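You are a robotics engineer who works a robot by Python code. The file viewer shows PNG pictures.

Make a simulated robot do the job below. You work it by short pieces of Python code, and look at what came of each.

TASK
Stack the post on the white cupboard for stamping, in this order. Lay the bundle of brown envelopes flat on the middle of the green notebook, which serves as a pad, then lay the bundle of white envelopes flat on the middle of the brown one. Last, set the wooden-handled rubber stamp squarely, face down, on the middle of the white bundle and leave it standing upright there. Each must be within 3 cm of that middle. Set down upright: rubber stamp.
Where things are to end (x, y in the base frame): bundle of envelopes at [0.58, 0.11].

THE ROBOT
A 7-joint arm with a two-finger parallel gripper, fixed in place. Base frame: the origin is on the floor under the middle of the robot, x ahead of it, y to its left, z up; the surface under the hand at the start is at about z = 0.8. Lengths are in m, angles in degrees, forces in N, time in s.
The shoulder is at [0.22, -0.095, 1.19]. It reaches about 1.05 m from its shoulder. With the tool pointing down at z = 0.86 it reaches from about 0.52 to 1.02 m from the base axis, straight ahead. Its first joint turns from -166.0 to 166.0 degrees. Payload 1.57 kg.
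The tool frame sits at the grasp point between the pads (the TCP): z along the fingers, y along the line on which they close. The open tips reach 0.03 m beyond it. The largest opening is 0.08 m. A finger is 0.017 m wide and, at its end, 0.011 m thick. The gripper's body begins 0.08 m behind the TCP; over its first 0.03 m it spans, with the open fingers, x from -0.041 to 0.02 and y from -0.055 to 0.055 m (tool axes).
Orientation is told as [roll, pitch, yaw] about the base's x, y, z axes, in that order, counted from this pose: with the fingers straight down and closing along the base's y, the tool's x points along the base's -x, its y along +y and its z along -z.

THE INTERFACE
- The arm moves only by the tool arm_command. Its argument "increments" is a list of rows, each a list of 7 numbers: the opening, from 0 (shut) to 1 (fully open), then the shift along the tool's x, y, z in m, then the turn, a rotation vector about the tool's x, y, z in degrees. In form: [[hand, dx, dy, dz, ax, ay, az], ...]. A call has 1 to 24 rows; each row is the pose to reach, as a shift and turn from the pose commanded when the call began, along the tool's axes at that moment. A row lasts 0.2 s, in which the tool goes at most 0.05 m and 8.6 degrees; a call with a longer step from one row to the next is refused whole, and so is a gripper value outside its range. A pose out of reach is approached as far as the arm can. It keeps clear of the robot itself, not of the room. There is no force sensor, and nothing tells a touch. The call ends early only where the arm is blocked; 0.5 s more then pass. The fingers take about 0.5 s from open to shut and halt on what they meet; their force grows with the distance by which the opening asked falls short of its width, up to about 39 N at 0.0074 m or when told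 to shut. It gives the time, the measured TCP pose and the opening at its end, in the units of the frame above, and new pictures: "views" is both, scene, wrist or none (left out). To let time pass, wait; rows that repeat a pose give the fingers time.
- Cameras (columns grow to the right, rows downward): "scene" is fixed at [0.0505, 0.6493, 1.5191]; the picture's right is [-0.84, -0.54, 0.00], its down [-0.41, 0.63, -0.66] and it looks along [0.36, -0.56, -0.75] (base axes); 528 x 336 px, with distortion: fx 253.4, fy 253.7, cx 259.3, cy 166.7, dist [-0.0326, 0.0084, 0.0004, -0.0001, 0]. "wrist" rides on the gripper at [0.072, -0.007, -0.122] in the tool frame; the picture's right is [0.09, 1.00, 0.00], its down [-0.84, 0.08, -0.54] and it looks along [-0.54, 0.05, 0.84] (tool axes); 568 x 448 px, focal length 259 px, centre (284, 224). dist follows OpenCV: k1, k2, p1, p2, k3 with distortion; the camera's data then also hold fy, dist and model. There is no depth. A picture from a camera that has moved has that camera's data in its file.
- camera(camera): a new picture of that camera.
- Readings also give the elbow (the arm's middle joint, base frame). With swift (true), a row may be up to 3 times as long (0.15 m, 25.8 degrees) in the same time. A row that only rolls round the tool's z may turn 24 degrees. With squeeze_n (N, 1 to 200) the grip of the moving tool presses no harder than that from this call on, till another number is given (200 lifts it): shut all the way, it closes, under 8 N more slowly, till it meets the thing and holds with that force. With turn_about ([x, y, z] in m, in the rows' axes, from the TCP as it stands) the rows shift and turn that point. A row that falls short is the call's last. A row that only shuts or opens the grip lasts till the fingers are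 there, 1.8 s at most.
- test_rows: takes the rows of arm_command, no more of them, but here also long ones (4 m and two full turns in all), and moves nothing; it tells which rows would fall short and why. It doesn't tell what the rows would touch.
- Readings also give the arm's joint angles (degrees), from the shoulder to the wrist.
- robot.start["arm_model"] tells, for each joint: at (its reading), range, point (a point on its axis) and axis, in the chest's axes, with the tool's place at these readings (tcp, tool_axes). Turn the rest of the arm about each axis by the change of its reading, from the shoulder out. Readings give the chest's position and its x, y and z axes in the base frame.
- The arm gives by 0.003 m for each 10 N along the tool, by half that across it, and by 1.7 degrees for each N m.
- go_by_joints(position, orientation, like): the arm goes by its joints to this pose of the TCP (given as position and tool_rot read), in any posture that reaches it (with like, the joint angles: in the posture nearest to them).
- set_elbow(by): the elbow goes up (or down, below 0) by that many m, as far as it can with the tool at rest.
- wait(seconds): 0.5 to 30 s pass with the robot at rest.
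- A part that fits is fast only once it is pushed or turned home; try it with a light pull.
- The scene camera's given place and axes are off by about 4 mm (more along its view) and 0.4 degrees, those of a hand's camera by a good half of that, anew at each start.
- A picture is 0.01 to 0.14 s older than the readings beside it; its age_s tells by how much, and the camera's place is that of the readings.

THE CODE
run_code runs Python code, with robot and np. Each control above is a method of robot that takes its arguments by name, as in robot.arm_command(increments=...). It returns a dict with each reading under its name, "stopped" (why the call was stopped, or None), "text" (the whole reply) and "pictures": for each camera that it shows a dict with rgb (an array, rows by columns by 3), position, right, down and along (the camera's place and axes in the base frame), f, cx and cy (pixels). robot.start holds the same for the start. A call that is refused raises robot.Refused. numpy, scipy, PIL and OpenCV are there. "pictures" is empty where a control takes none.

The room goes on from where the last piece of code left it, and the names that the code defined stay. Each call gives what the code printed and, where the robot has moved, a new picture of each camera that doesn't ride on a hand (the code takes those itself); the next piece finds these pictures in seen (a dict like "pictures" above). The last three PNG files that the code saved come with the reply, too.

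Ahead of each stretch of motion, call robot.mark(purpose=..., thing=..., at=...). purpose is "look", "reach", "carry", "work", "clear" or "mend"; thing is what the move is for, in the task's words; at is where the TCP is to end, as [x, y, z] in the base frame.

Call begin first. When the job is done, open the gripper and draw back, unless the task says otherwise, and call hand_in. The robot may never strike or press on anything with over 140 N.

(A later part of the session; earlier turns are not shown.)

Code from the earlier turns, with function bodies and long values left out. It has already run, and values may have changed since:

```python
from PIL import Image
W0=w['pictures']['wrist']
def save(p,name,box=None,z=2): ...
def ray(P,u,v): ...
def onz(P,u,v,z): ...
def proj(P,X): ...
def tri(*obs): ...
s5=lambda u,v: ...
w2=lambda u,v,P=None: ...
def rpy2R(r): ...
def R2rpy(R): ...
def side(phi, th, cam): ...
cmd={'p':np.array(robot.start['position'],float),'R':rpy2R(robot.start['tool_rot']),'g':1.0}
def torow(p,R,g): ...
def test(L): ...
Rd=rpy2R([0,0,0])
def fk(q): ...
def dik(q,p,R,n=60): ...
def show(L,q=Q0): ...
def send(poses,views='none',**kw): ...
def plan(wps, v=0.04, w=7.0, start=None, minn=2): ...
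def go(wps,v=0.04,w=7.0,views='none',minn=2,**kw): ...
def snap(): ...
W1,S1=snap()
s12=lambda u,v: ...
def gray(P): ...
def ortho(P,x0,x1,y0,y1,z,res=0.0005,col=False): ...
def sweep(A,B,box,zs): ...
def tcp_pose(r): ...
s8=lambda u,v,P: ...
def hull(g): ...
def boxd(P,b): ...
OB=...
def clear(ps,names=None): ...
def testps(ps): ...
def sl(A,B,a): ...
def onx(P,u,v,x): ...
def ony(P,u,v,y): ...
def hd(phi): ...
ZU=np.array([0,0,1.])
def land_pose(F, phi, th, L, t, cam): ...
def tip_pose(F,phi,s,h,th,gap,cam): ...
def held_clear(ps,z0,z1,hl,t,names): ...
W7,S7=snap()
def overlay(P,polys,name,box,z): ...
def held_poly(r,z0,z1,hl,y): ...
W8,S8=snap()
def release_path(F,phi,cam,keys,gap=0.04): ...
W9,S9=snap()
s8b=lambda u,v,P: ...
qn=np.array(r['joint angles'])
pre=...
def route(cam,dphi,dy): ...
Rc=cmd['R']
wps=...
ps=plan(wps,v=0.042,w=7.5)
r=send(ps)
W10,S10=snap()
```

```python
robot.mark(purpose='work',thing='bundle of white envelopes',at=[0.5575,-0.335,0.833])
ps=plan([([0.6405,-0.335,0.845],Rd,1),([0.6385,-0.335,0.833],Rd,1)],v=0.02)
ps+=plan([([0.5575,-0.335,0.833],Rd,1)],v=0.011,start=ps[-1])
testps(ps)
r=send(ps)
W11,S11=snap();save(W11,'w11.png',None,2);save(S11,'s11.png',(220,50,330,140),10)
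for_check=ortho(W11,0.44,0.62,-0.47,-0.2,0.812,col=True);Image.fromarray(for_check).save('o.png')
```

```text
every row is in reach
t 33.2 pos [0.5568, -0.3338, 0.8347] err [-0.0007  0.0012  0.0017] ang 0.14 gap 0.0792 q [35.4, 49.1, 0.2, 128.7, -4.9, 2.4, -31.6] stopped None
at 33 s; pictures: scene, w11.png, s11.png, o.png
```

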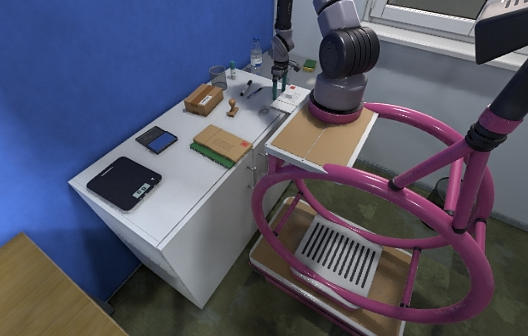

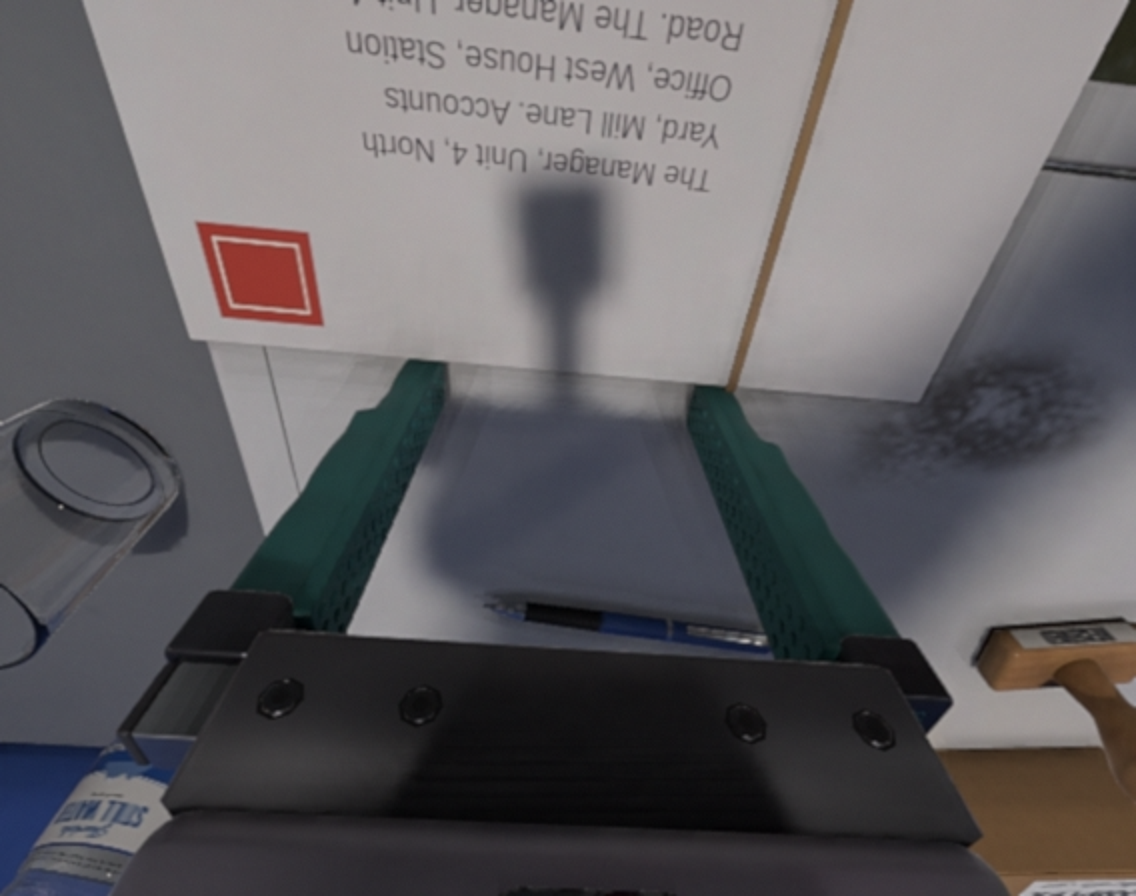

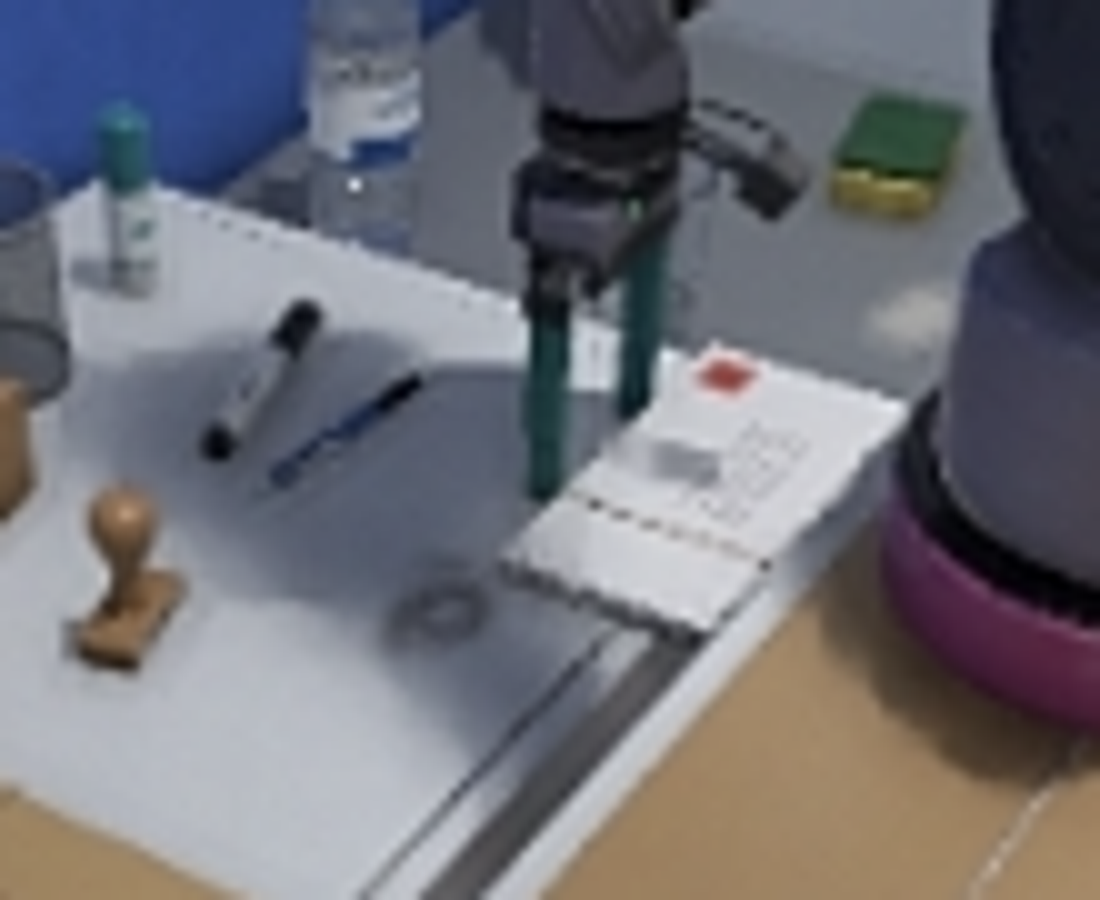

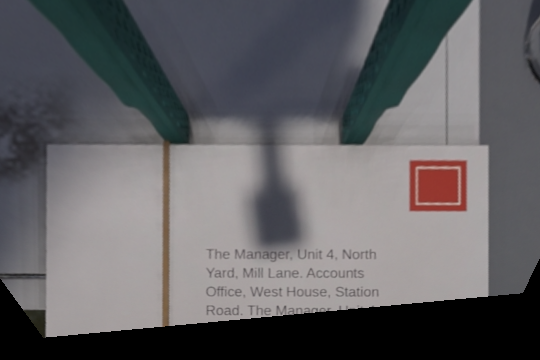

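```python
OB['white']=(0.436,0.549,-0.446,-0.223,0.8,0.813)
yw=-0.334;Rp=side(0,0,1);Rq=side(15,20,1)
wps=[([0.562,yw,0.852],Rd,1),([0.525,yw-0.008,0.885],sl(Rd,Rq,0.27),0.88),([0.44,yw-0.015,0.88],sl(Rd,Rq,0.7),0.62),([0.388,yw-0.008,0.845],Rq,0.5),([0.385,yw,0.806],Rp,0.5)]
ps=plan(wps,v=0.04,w=7.0);clear(ps);testps(ps)
ca=[([0.429,yw,0.806],Rp,0),([0.429,yw,0.85],Rp,0),([0.50,-0.31,0.92],side(25,8,1),0),([0.59,-0.2,0.96],side(60,12,1),0),([0.585,-0.05,0.95],side(85,18,1),0),([0.575,0.05,0.876],side(88,22,1),0),([0.575,0.035,0.872],side(88,50,1),0)]
testps(ps[1::2]+[ps[-1]]+ca)
q=np.array(r['joint angles'])
for p,R,g in ps:
    q,e=dik(q,p,R,10);_,_,pts,_=fk(q);print(q.round(),pts[3].round(2),pts[5].round(2))
```

```text
0 [ 0.562 -0.334  0.853] 1.0 [('white', 0.011), ('cup', 0.023)]
1 [ 0.558 -0.335  0.867] 0.99 [('white', 0.02), ('cup', 0.033)]
2 [ 0.548 -0.338  0.877] 0.95 [('white', 0.026), ('cup', 0.039)]
3 [ 0.536 -0.34   0.883] 0.91 [('white', 0.029), ('cup', 0.042)]
4 [ 0.524 -0.342  0.885] 0.88 [('white', 0.028), ('cup', 0.041)]
5 [ 0.512 -0.344  0.885] 0.84 [('white', 0.026), ('cup', 0.039)]
6 [ 0.499 -0.345  0.884] 0.8 [('white', 0.024), ('cup', 0.037)]
7 [ 0.485 -0.347  0.884] 0.75 [('white', 0.022), ('cup', 0.035)]
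8 [ 0.471 -0.348  0.883] 0.71 [('white', 0.021), ('cup', 0.034)]
9 [ 0.456 -0.349  0.882] 0.67 [('white', 0.02), ('cup', 0.035)]
10 [ 0.443 -0.349  0.88 ] 0.63 [('white', 0.02), ('cup', 0.038)]
11 [ 0.43  -0.349  0.877] 0.59 [('white', 0.018), ('cup', 0.041)]
12 [ 0.415 -0.347  0.871] 0.56 [('white', 0.017), ('cup', 0.045)]
13 [ 0.401 -0.345  0.862] 0.53 [('white', 0.021), ('cup', 0.052)]
14 [ 0.391 -0.343  0.851] 0.5 [('white', 0.025), ('cup', 0.056)]
15 [ 0.388 -0.341  0.842] 0.5 [('white', 0.025), ('cup', 0.055)]
16 [ 0.386 -0.339  0.832] 0.5 [('white', 0.024), ('cup', 0.052)]
17 [ 0.385 -0.337  0.822] 0.5 [('white', 0.023), ('cup', 0.051)]
18 [ 0.385 -0.335  0.811] 0.5 [('white', 0.024), ('cup', 0.049)]
19 [ 0.385 -0.334  0.806] 0.5 [('white', 0.025), ('cup', 0.049)]
every row is in reach
every row is in reach
[ 36.  47.   1. 129.  -5.   6. -32.] [ 0.5  -0.3   1.46] [ 0.56 -0.34  1.08]
[ 46.  45.   8. 130.  -5.   7. -34.] [ 0.46 -0.33  1.47] [ 0.54 -0.35  1.09]
[ 56.  45.  15. 131.  -4.   7. -35.] [ 0.42 -0.36  1.47] [ 0.52 -0.37  1.1 ]
[ 66.  45.  22. 133.  -3.   7. -36.] [ 0.37 -0.4   1.47] [ 0.49 -0.38  1.1 ]
[ 76.  48.  28. 134.  -2.   6. -38.] [ 0.32 -0.43  1.46] [ 0.47 -0.4   1.1 ]
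[ 84.  51.  33. 135.  -2.   6. -39.] [ 0.28 -0.45  1.44] [ 0.44 -0.41  1.09]
[ 93.  54.  37. 135.  -2.   6. -40.] [ 0.23 -0.47  1.42] [ 0.41 -0.42  1.08]
[101.  58.  40. 136.  -2.   7. -42.] [ 0.17 -0.48  1.39] [ 0.38 -0.42  1.07]
[108.  62.  42. 136.  -3.   8. -43.] [ 0.12 -0.48  1.36] [ 0.35 -0.43  1.05]
[115.  66.  44. 137.  -3.  10. -45.] [ 0.07 -0.48  1.34] [ 0.32 -0.43  1.04]
[121.  70.  45. 137.  -3.  12. -46.] [ 0.03 -0.47  1.31] [ 0.29 -0.43  1.03]
[127.  75.  45. 137.  -3.  14. -48.] [-0.01 -0.45  1.28] [ 0.27 -0.43  1.01]
[133.  79.  44. 136.  -4.  16. -49.] [-0.05 -0.43  1.24] [ 0.24 -0.42  0.99]
[138.  83.  43. 135.  -4.  19. -51.] [-0.08 -0.41  1.21] [ 0.21 -0.41  0.96]
[143.  87.  41. 134.  -4.  21. -53.] [-0.11 -0.38  1.18] [ 0.19 -0.4   0.94]
[147.  92.  40. 132.  -4.  23. -54.] [-0.13 -0.35  1.14] [ 0.18 -0.39  0.91]
[153.  98.  39. 131.  -6.  25. -58.] [-0.15 -0.31  1.1 ] [ 0.17 -0.38  0.88]
[158. 104.  37. 128.  -7.  29. -62.] [-0.16 -0.27  1.05] [ 0.16 -0.36  0.85]
[164. 109.  35. 126.  -8.  33. -66.] [-0.16 -0.23  1.01] [ 0.16 -0.34  0.82]
[164. 111.  34. 125.  -5.  35. -70.] [-0.15 -0.23  1.  ] [ 0.16 -0.33  0.81]
at 33 s; pictures: scene
```

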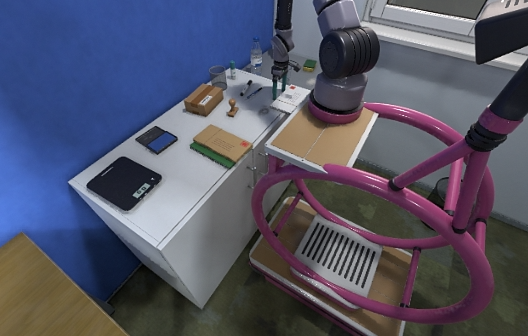

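```python
robot.mark(purpose='reach',thing='bundle of white envelopes',at=[0.43,yw,0.806])
r=send(ps);print(r['elbow'])
W12,S12=snap();save(W12,'w12.png',None,2)
```

```text
t 39.7 pos [0.3835, -0.3328, 0.8059] err [-0.0015  0.0012 -0.0001] ang 0.14 gap 0.0403 q [131.9, 94.7, 17.2, 124.9, 44.1, 61.7, -129.6] stopped None
[-0.0563, -0.4252, 1.1148]
at 40 s; pictures: scene, w12.png
```

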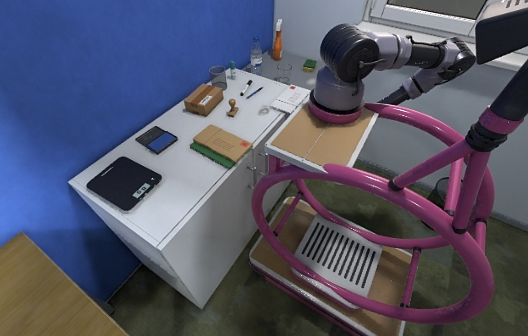

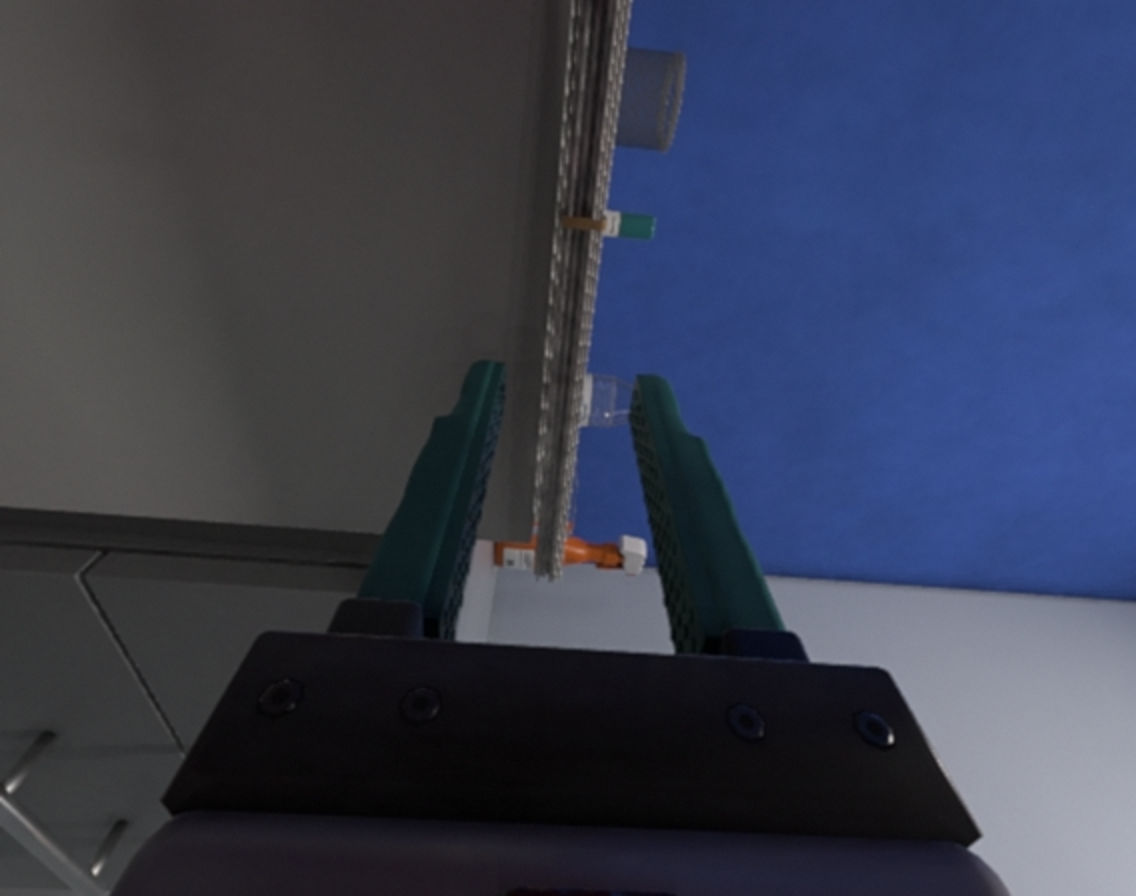

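```python
for a in [(535,577),(562,579),(562,221),(604,225),(544,370),(588,373),(571,5),(631,5)]: print(a,onx(*w2(*a,W12),0.437))
print('end',ony(*w2(548,578,W12),-0.4445),'band',ony(*w2(583,223,W12),-0.283),'door',ony(*w2(520,540,W12),-0.448))
```

```text
(535, 577) [ 0.437  -0.4469  0.8014]
(562, 579) [ 0.437  -0.447   0.8145]
(562, 221) [ 0.437  -0.2872  0.801 ]
(604, 225) [ 0.437  -0.2872  0.8143]
(544, 370) [ 0.437  -0.3386  0.7987]
(588, 373) [ 0.437  -0.3383  0.815 ]
(571, 5) [ 0.437  -0.235   0.7989]
(631, 5) [ 0.437  -0.2336  0.8145]
end [ 0.4347 -0.4445  0.8076] band [ 0.4106 -0.283   0.8067] door [ 0.4631 -0.448   0.7921]
at 40 s; pictures: none, as the robot has not moved
```

```python
ps=plan([([0.430,yw-0.001,0.8075],Rp,0.5)],v=0.018)
ps+=[(ps[-1][0],Rp,0.5),(ps[-1][0],Rp,0.0)]
r=send(ps)
W13,S13=snap();save(W13,'w13.png',None,2)
phiW=88;BRc=np.array([0.577,0.101,0.8255])
FW=BRc+0.046*hd(phiW)
pl,Rl=land_pose(FW,phiW,22,0.118,0.013,1);print(pl)
wps=[([0.430,yw-0.001,0.845],Rp,0),([0.475,-0.315,0.915],side(20,4,1),0),([0.57,-0.2,0.955],side(58,10,1),0),([0.578,-0.04,0.945],side(84,17,1),0),(pl+[0,0,0.025],Rl,0)]
ps=plan(wps,v=0.033,w=6.5)
names=[k for k in OB if k!='white'];clear(ps,names);held_clear(ps,0.008,0.12,0.112,0.014,names)
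testps(ps+[(pl,Rl,0),tip_pose(FW,phiW,-0.099,0.0105,50,0.04,1),tip_pose(FW,phiW,-0.123,0.005,50,0.04,1)])
```

```text
t 41.8 pos [0.4293, -0.3333, 0.807] err [-0.0007  0.0017 -0.0005] ang 0.36 gap 0.0131 q [129.0, 97.7, 21.2, 125.4, 51.1, 57.5, -131.7] stopped None
[0.5749 0.0401 0.8757]
0 [ 0.43  -0.335  0.827] 0.0 [('cup', 0.017), ('gray', 0.124)]
1 [ 0.432 -0.334  0.858] 0.0 [('cup', 0.046), ('gray', 0.128)]
2 [ 0.445 -0.329  0.884] 0.0 [('cup', 0.072), ('gray', 0.123)]
3 [ 0.463 -0.321  0.905] 0.0 [('cup', 0.087), ('gray', 0.122)]
4 [ 0.48  -0.312  0.918] 0.0 [('cup', 0.081), ('gray', 0.125)]
5 [ 0.498 -0.299  0.929] 0.0 [('cup', 0.081), ('gray', 0.132)]
6 [ 0.518 -0.282  0.938] 0.0 [('cup', 0.089), ('gray', 0.138)]
7 [ 0.538 -0.262  0.945] 0.0 [('cup', 0.098), ('stamp', 0.145)]
8 [ 0.555 -0.24   0.951] 0.0 [('cup', 0.105), ('stamp', 0.121)]
9 [ 0.566 -0.216  0.954] 0.0 [('stamp', 0.1), ('cup', 0.11)]
10 [ 0.571 -0.189  0.955] 0.0 [('stamp', 0.083), ('cup', 0.113)]
11 [ 0.574 -0.157  0.954] 0.0 [('stamp', 0.074), ('cup', 0.114)]
12 [ 0.576 -0.124  0.952] 0.0 [('stamp', 0.072), ('cup', 0.115)]
13 [ 0.577 -0.091  0.95 ] 0.0 [('stamp', 0.071), ('cup', 0.114)]
14 [ 0.578 -0.059  0.947] 0.0 [('stamp', 0.055), ('cup', 0.114)]
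15 [ 0.578 -0.026  0.942] 0.0 [('stamp', 0.044), ('brown', 0.106)]
16 [0.577 0.003 0.928] 0.0 [('stamp', 0.037), ('brown', 0.083)]
17 [0.576 0.03  0.909] 0.0 [('stamp', 0.033), ('brown', 0.062)]
18 [0.575 0.04  0.901] 0 [('stamp', 0.032), ('brown', 0.054)]
[('cup', 0.02), ('cup', 0.049), ('cup', 0.072), ('cup', 0.091), ('pen', 0.097), ('stamp', 0.092), ('stamp', 0.077), ('stamp', 0.06), ('stamp', 0.047), ('stamp', 0.043), ('stamp', 0.041), ('stamp', 0.037), ('stamp', 0.034), ('stamp', 0.04), ('stamp', 0.046), ('stamp', 0.051), ('brown', 0.055), ('brown', 0.033), ('brown', 0.024)]
every row is in reach
at 42 s; pictures: scene, w13.png
```

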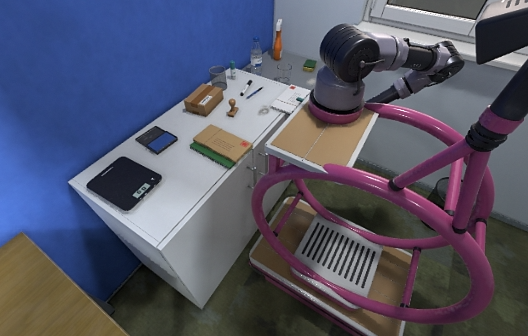

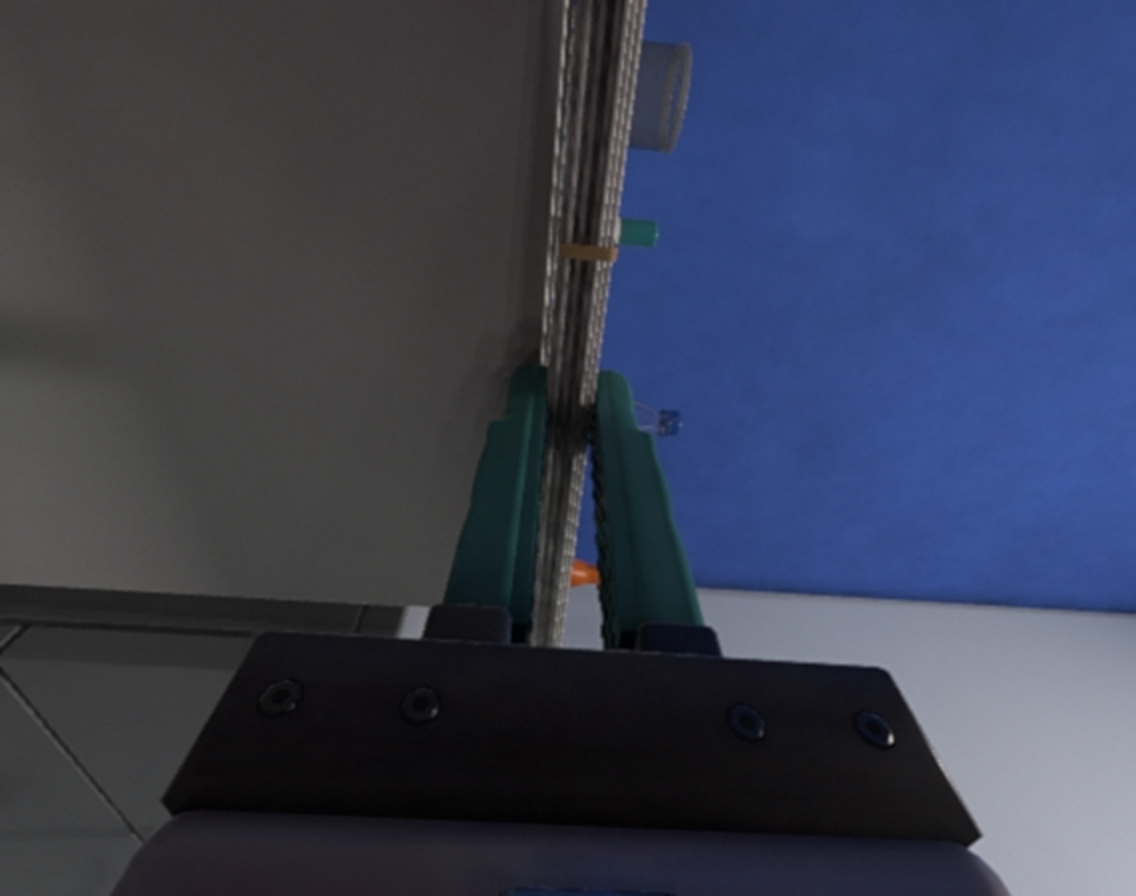

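```python
robot.mark(purpose='carry',thing='bundle of white envelopes',at=pl.round(3).tolist())
r=send(ps);print(r['elbow'])
W14,S14=snap();save(W14,'w14.png',None,2)
up=np.sign(cmd['R'][2,1])
overlay(S14,[(held_poly(r,0.008,0.118,0.11,0.0065*up),(255,0,0))],'s14.png',(160,60,300,190),8)
Image.fromarray(ortho(W14,0.44,0.72,0.0,0.22,0.8255,col=True)).save('o.png')
```

```text
t 46.2 pos [0.5745, 0.0405, 0.8998] err [-0.0004  0.0004 -0.0009] ang 0.22 gap 0.0131 q [51.3, 73.9, 39.8, 132.2, 49.0, 29.3, -91.3] stopped None
[0.5094, -0.411, 1.2817]
at 46 s; pictures: scene, w14.png, s14.png, o.png
```

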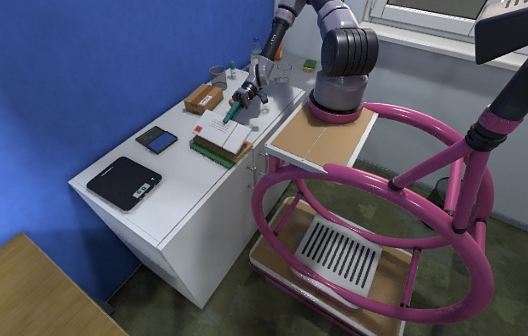

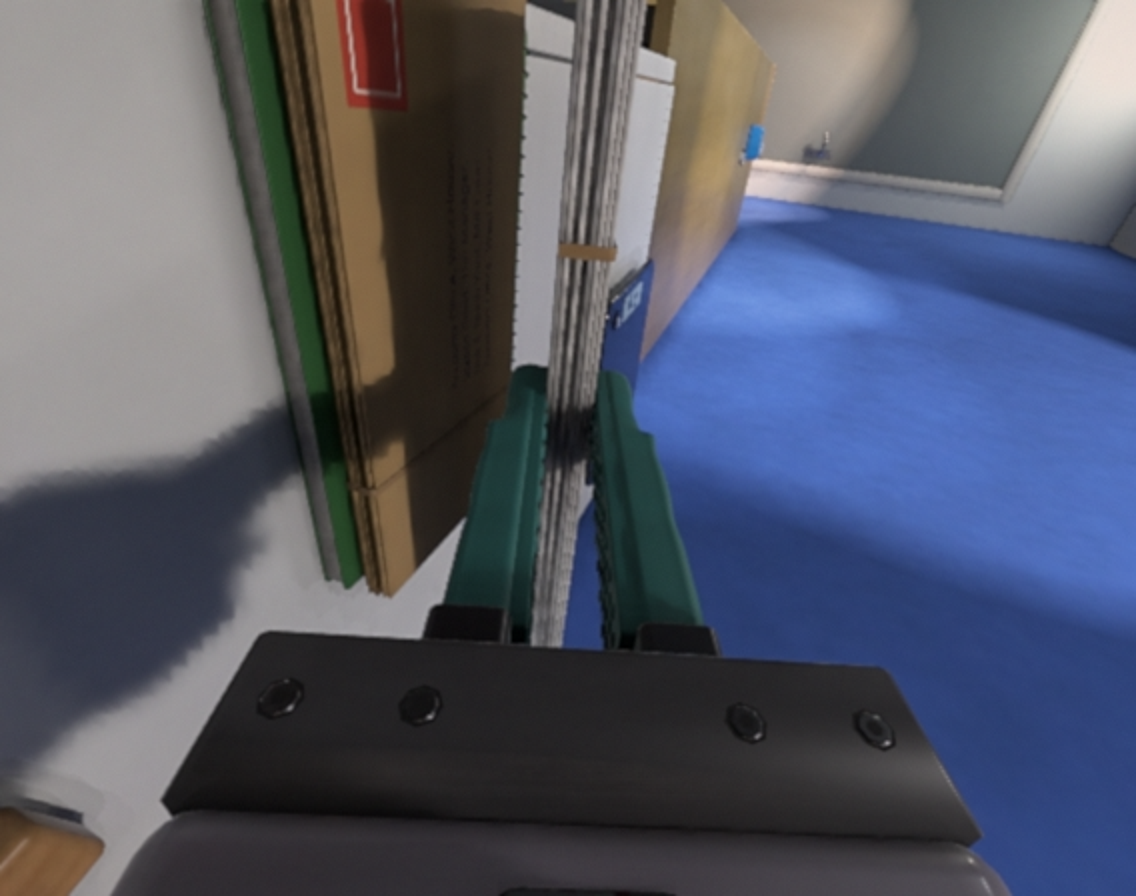

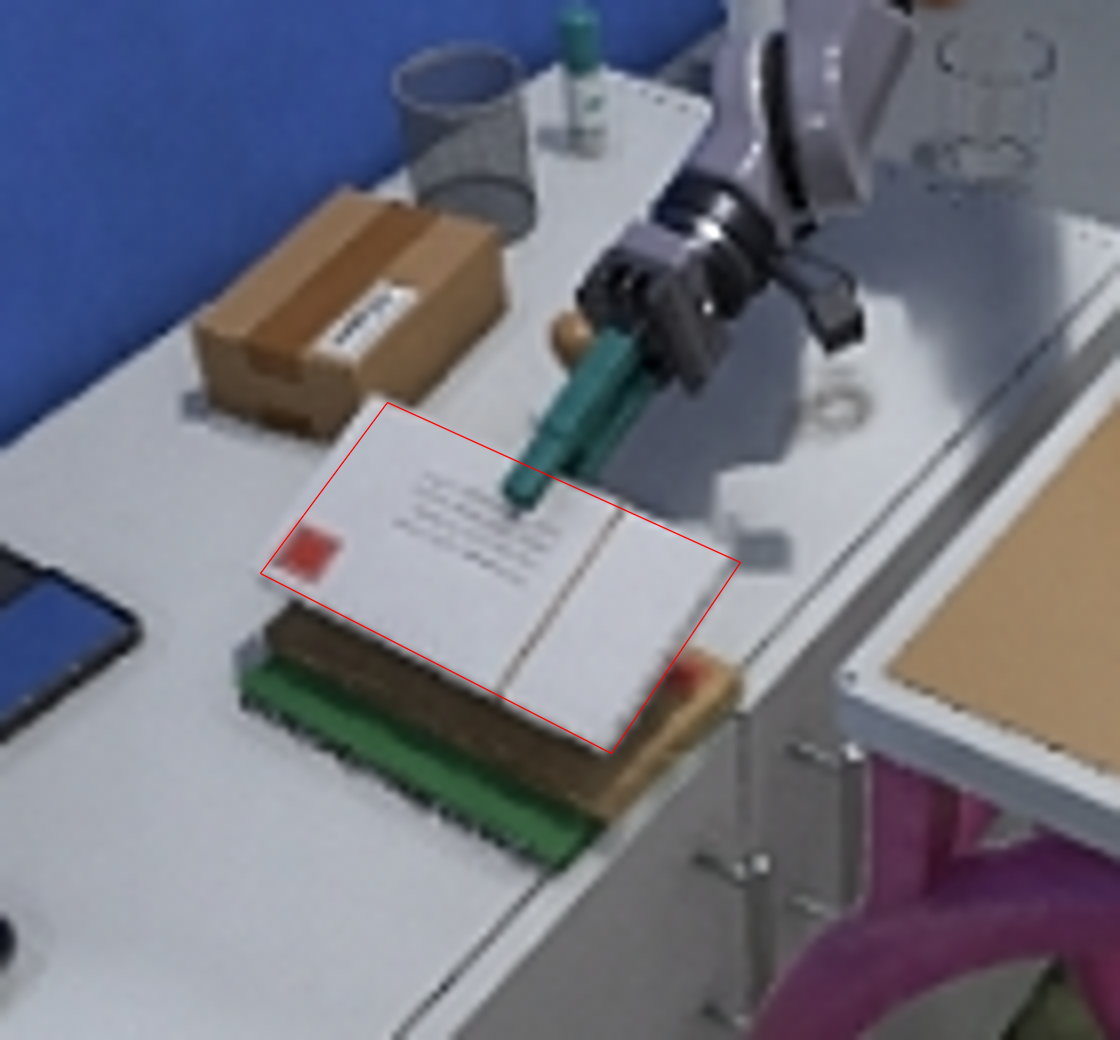

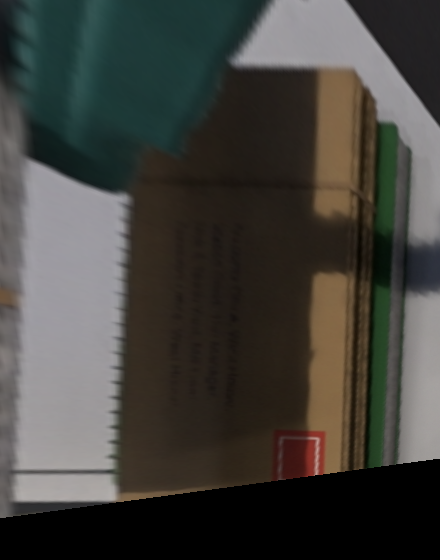

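```python
FW=np.array([0.5765,0.101,0.826])+0.047*hd(phiW)
pl,Rl=land_pose(FW+[0,0,0.0005],phiW,22,0.118,0.0135,1)
ps=plan([(pl,Rl,0)],v=0.008)
r=send(ps+[(pl,Rl,0)])
robot.mark(purpose='clear',thing='bundle of white envelopes',at=tip_pose(FW,phiW,-0.121,0.005,50,0.04,1)[0].round(3).tolist())
r=send([(pl,Rl,0.25),(pl,Rl,0.375),(pl,Rl,0.5)])
W15,S15=snap();save(W15,'w15.png',None,2);save(S15,'s15.png',(160,60,300,190),8)
p,R=tcp_pose(r);n=np.sin(np.radians(22))*hd(phiW)+np.cos(np.radians(22))*ZU;T=p+0.03*R[:,2]-0.02*n;print((T-FW)@hd(phiW),T[2]-FW[2])
keys=[(-0.088,0.019,27),(-0.089,0.016,33),(-0.091,0.014,39),(-0.094,0.012,45),(-0.099,0.0105,50),(-0.104,0.008,50),(-0.109,0.006,50),(-0.115,0.005,50),(-0.121,0.005,50)]
ps=release_path(FW,phiW,1,keys);OB['brown']=(0.467,0.688,0.044,0.16,0.8,0.826);clear(ps,['nb','cup','brown','stamp']);testps(ps)
```

```text
t 47.2 pos [0.5745, 0.0422, 0.8779] err [0.0001 0.001  0.0009] ang 0.51 gap 0.013 q [51.0, 77.4, 38.6, 130.2, 48.2, 28.6, -92.5] stopped None
t 48.6 pos [0.5738, 0.042, 0.8775] err [-0.0006  0.0008  0.0005] ang 0.3 gap 0.0399 q [51.1, 77.3, 38.6, 130.4, 48.3, 28.3, -92.5] stopped None
-0.08569594632182126 0.021815304810919645
0 [0.574 0.042 0.876] 0.5 [('brown', 0.009), ('nb', 0.023)]
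1 [0.575 0.045 0.875] 0.5 [('brown', 0.007), ('nb', 0.021)]
2 [0.575 0.046 0.874] 0.5 [('brown', 0.005), ('nb', 0.019)]
3 [0.575 0.047 0.873] 0.5 [('brown', 0.004), ('nb', 0.018)]
4 [0.575 0.045 0.872] 0.5 [('brown', 0.005), ('nb', 0.017)]
5 [0.574 0.04  0.87 ] 0.5 [('brown', 0.008), ('nb', 0.015)]
6 [0.574 0.035 0.868] 0.5 [('brown', 0.008), ('nb', 0.013)]
7 [0.574 0.029 0.867] 0.5 [('brown', 0.012), ('nb', 0.014)]
8 [0.574 0.023 0.867] 0.5 [('brown', 0.017), ('nb', 0.018)]
every row is in reach
at 49 s; pictures: scene, w15.png, s15.png
```

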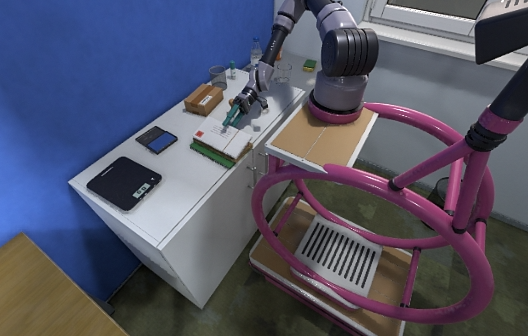

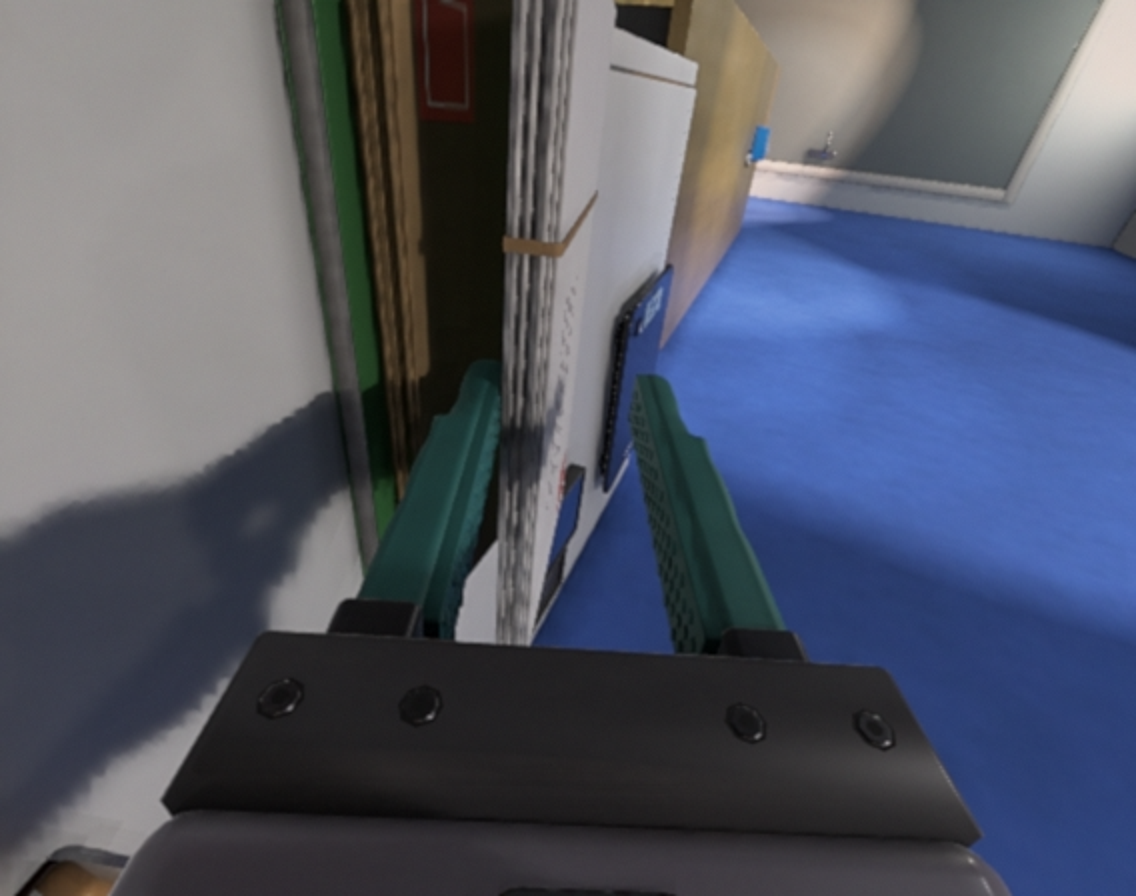

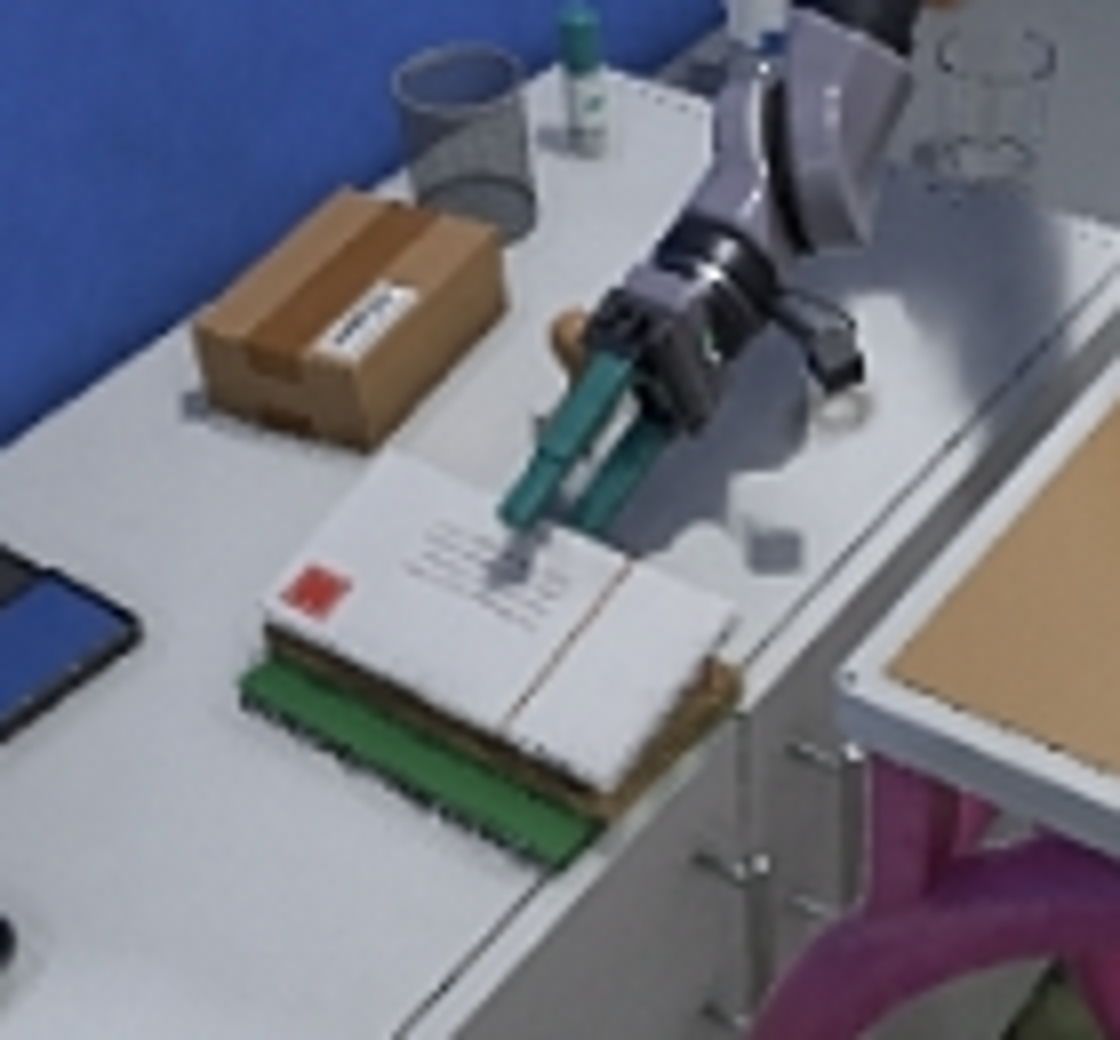

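```python
r=send(ps)
W16,S16=snap();save(W16,'w16.png',None,2);save(S16,'s16.png',(160,60,300,190),8)
Image.fromarray(np.hstack([ortho(P,0.44,0.72,0.0,0.22,0.84,col=True) for P in (W16,S16)])).save('o.png')
```

```text
t 51.5 pos [0.573, 0.0246, 0.868] err [-0.0008  0.0015  0.0012] ang 0.2 gap 0.0399 q [48.3, 69.3, 46.8, 137.1, 72.3, -6.7, -87.6] stopped None
at 52 s; pictures: scene, w16.png, s16.png, o.png
```

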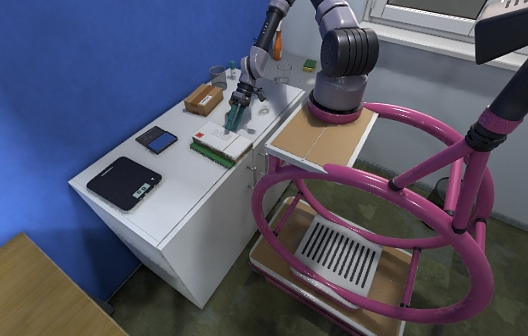

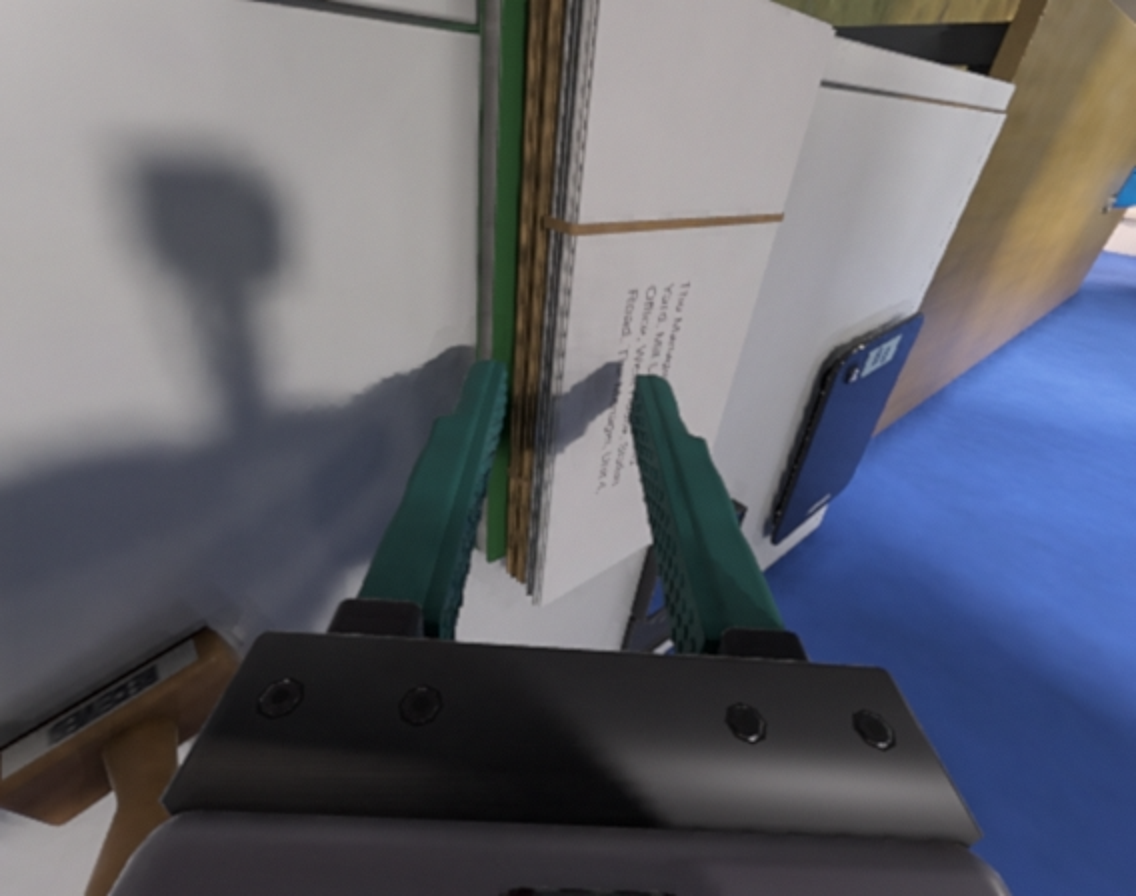

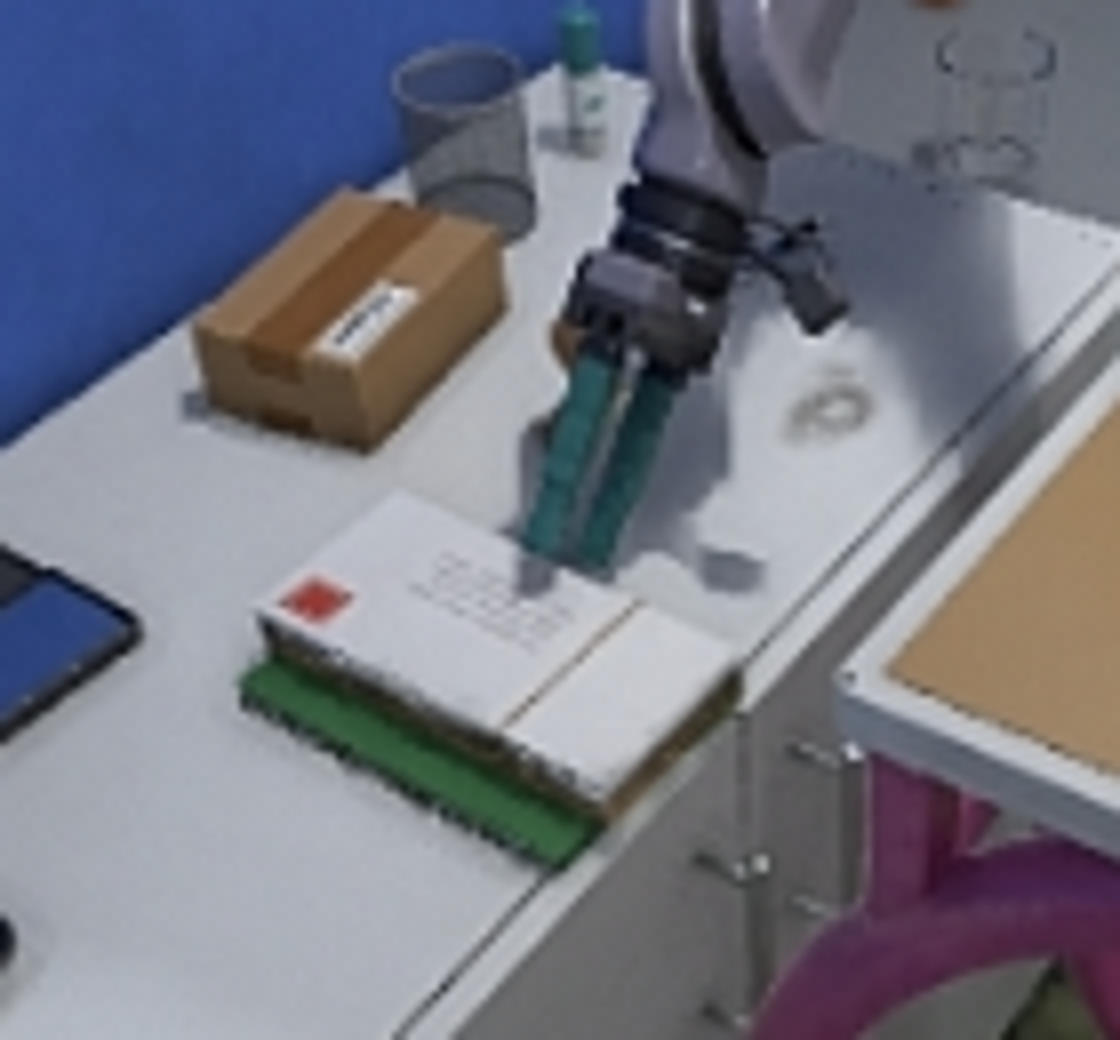

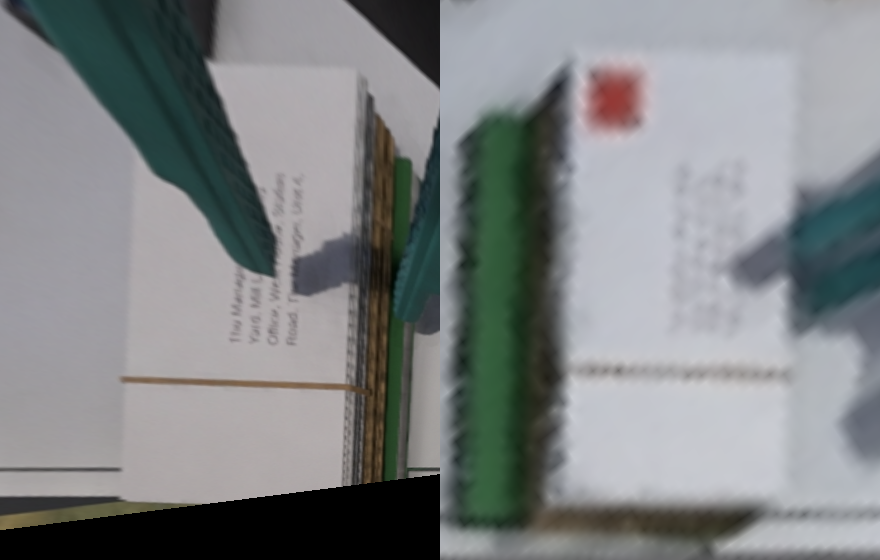

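```python
print('knob',tri(w2(222,398,W9),w2(464,367,W7),w2(432,371,W8)))
print('base near -y top',tri(w2(1029,432,W10),w2(992,628,W11)))
Image.fromarray(np.vstack([np.hstack([ortho(P,0.62,0.72,-0.15,-0.03,z,res=0.0004,col=True) for P in (W0,W9,W11,W16)]) for z in (0.801,0.818)])).save('o.png')
Rs=rpy2R([0,0,8.5]);Rc=cmd['R']
OB['white']=(0.467,0.688,0.044,0.16,0.8,0.84);OB['stamp']=(0.648,0.685,-0.125,-0.058,0.8,0.883)
wps=[([0.574,0.015,0.893],sl(Rc,Rs,0.12),0.55),([0.61,-0.035,0.94],sl(Rc,Rs,0.55),0.7),([0.666,-0.09,0.93],Rs,0.75)]
ps=plan(wps,v=0.035,w=6.5);clear(ps);testps(ps+[([0.666,-0.09,0.875],Rs,1),([0.666,-0.09,0.94],Rs,1),([0.578,0.101,0.94],rpy2R([0,0,-2]),1),([0.578,0.101,0.915],rpy2R([0,0,-2]),1),([0.578,0.101,1.0],rpy2R([0,0,-2]),1)])
```

```text
knob (array([ 0.6649, -0.0932,  0.8643]), [0.00043610011537551733, 0.001190707661145442, 0.0007821085182411229])
base near -y top (array([ 0.6639, -0.1254,  0.7992]), [0.00028076562331689033, 0.00028076562331689114])
0 [0.574 0.018 0.885] 0.53 [('white', 0.026), ('brown', 0.034)]
1 [0.578 0.005 0.909] 0.59 [('white', 0.053), ('brown', 0.063)]
2 [ 0.59  -0.012  0.929] 0.65 [('stamp', 0.055), ('white', 0.075)]
3 [ 0.606 -0.03   0.939] 0.69 [('stamp', 0.035), ('white', 0.089)]
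4 [ 0.621 -0.048  0.94 ] 0.72 [('stamp', 0.024), ('white', 0.092)]
5 [ 0.638 -0.065  0.938] 0.74 [('stamp', 0.02), ('white', 0.098)]
6 [ 0.658 -0.083  0.933] 0.75 [('stamp', 0.019), ('box', 0.094)]
7 [ 0.666 -0.09   0.93 ] 0.75 [('stamp', 0.017), ('box', 0.085)]
every row is in reach
at 52 s; pictures: scene, o.png
```

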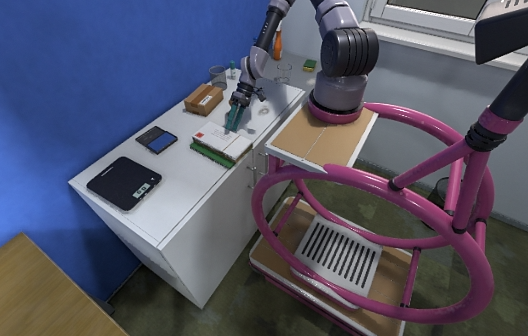

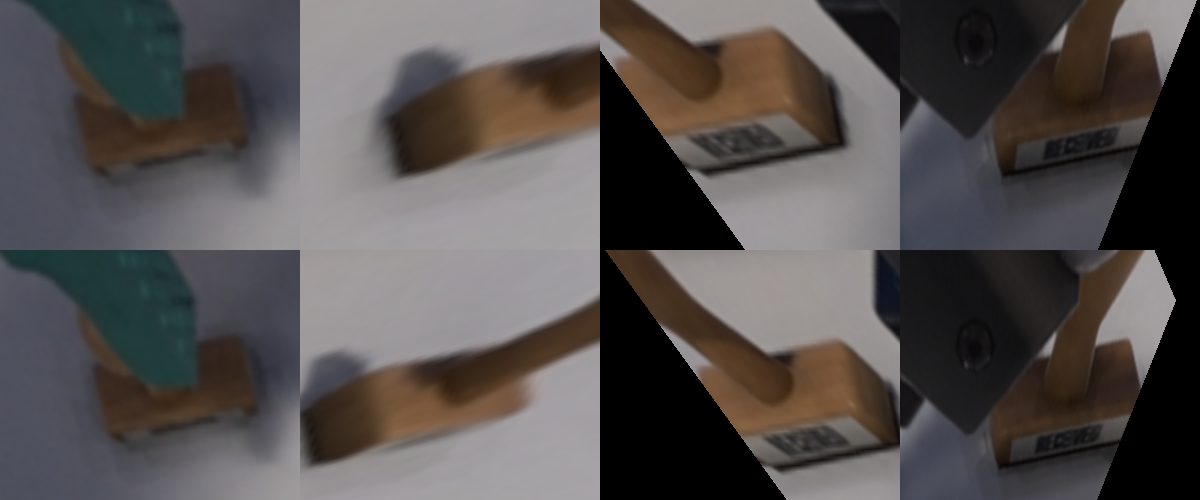

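```python
Rs=rpy2R([0,0,11.5])
wps=[([0.574,0.015,0.893],sl(Rc,Rs,0.12),0.55),([0.61,-0.037,0.942],sl(Rc,Rs,0.55),0.7),([0.666,-0.095,0.93],Rs,0.75)]
ps=plan(wps,v=0.033,w=6.5);testps(ps)
robot.mark(purpose='reach',thing='rubber stamp',at=[0.666,-0.095,0.875])
r=send(ps)
W17,S17=snap();save(W17,'w17.png',None,2);save(S17,'s17.png',(160,60,300,190),8)
```

```text
every row is in reach
t 54.0 pos [0.6642, -0.0941, 0.9303] err [-0.0018  0.0009  0.0003] ang 0.36 gap 0.059 q [-13.8, 37.9, -16.1, 126.4, 25.6, 22.2, -45.7] stopped None
at 54 s; pictures: scene, w17.png, s17.png
```

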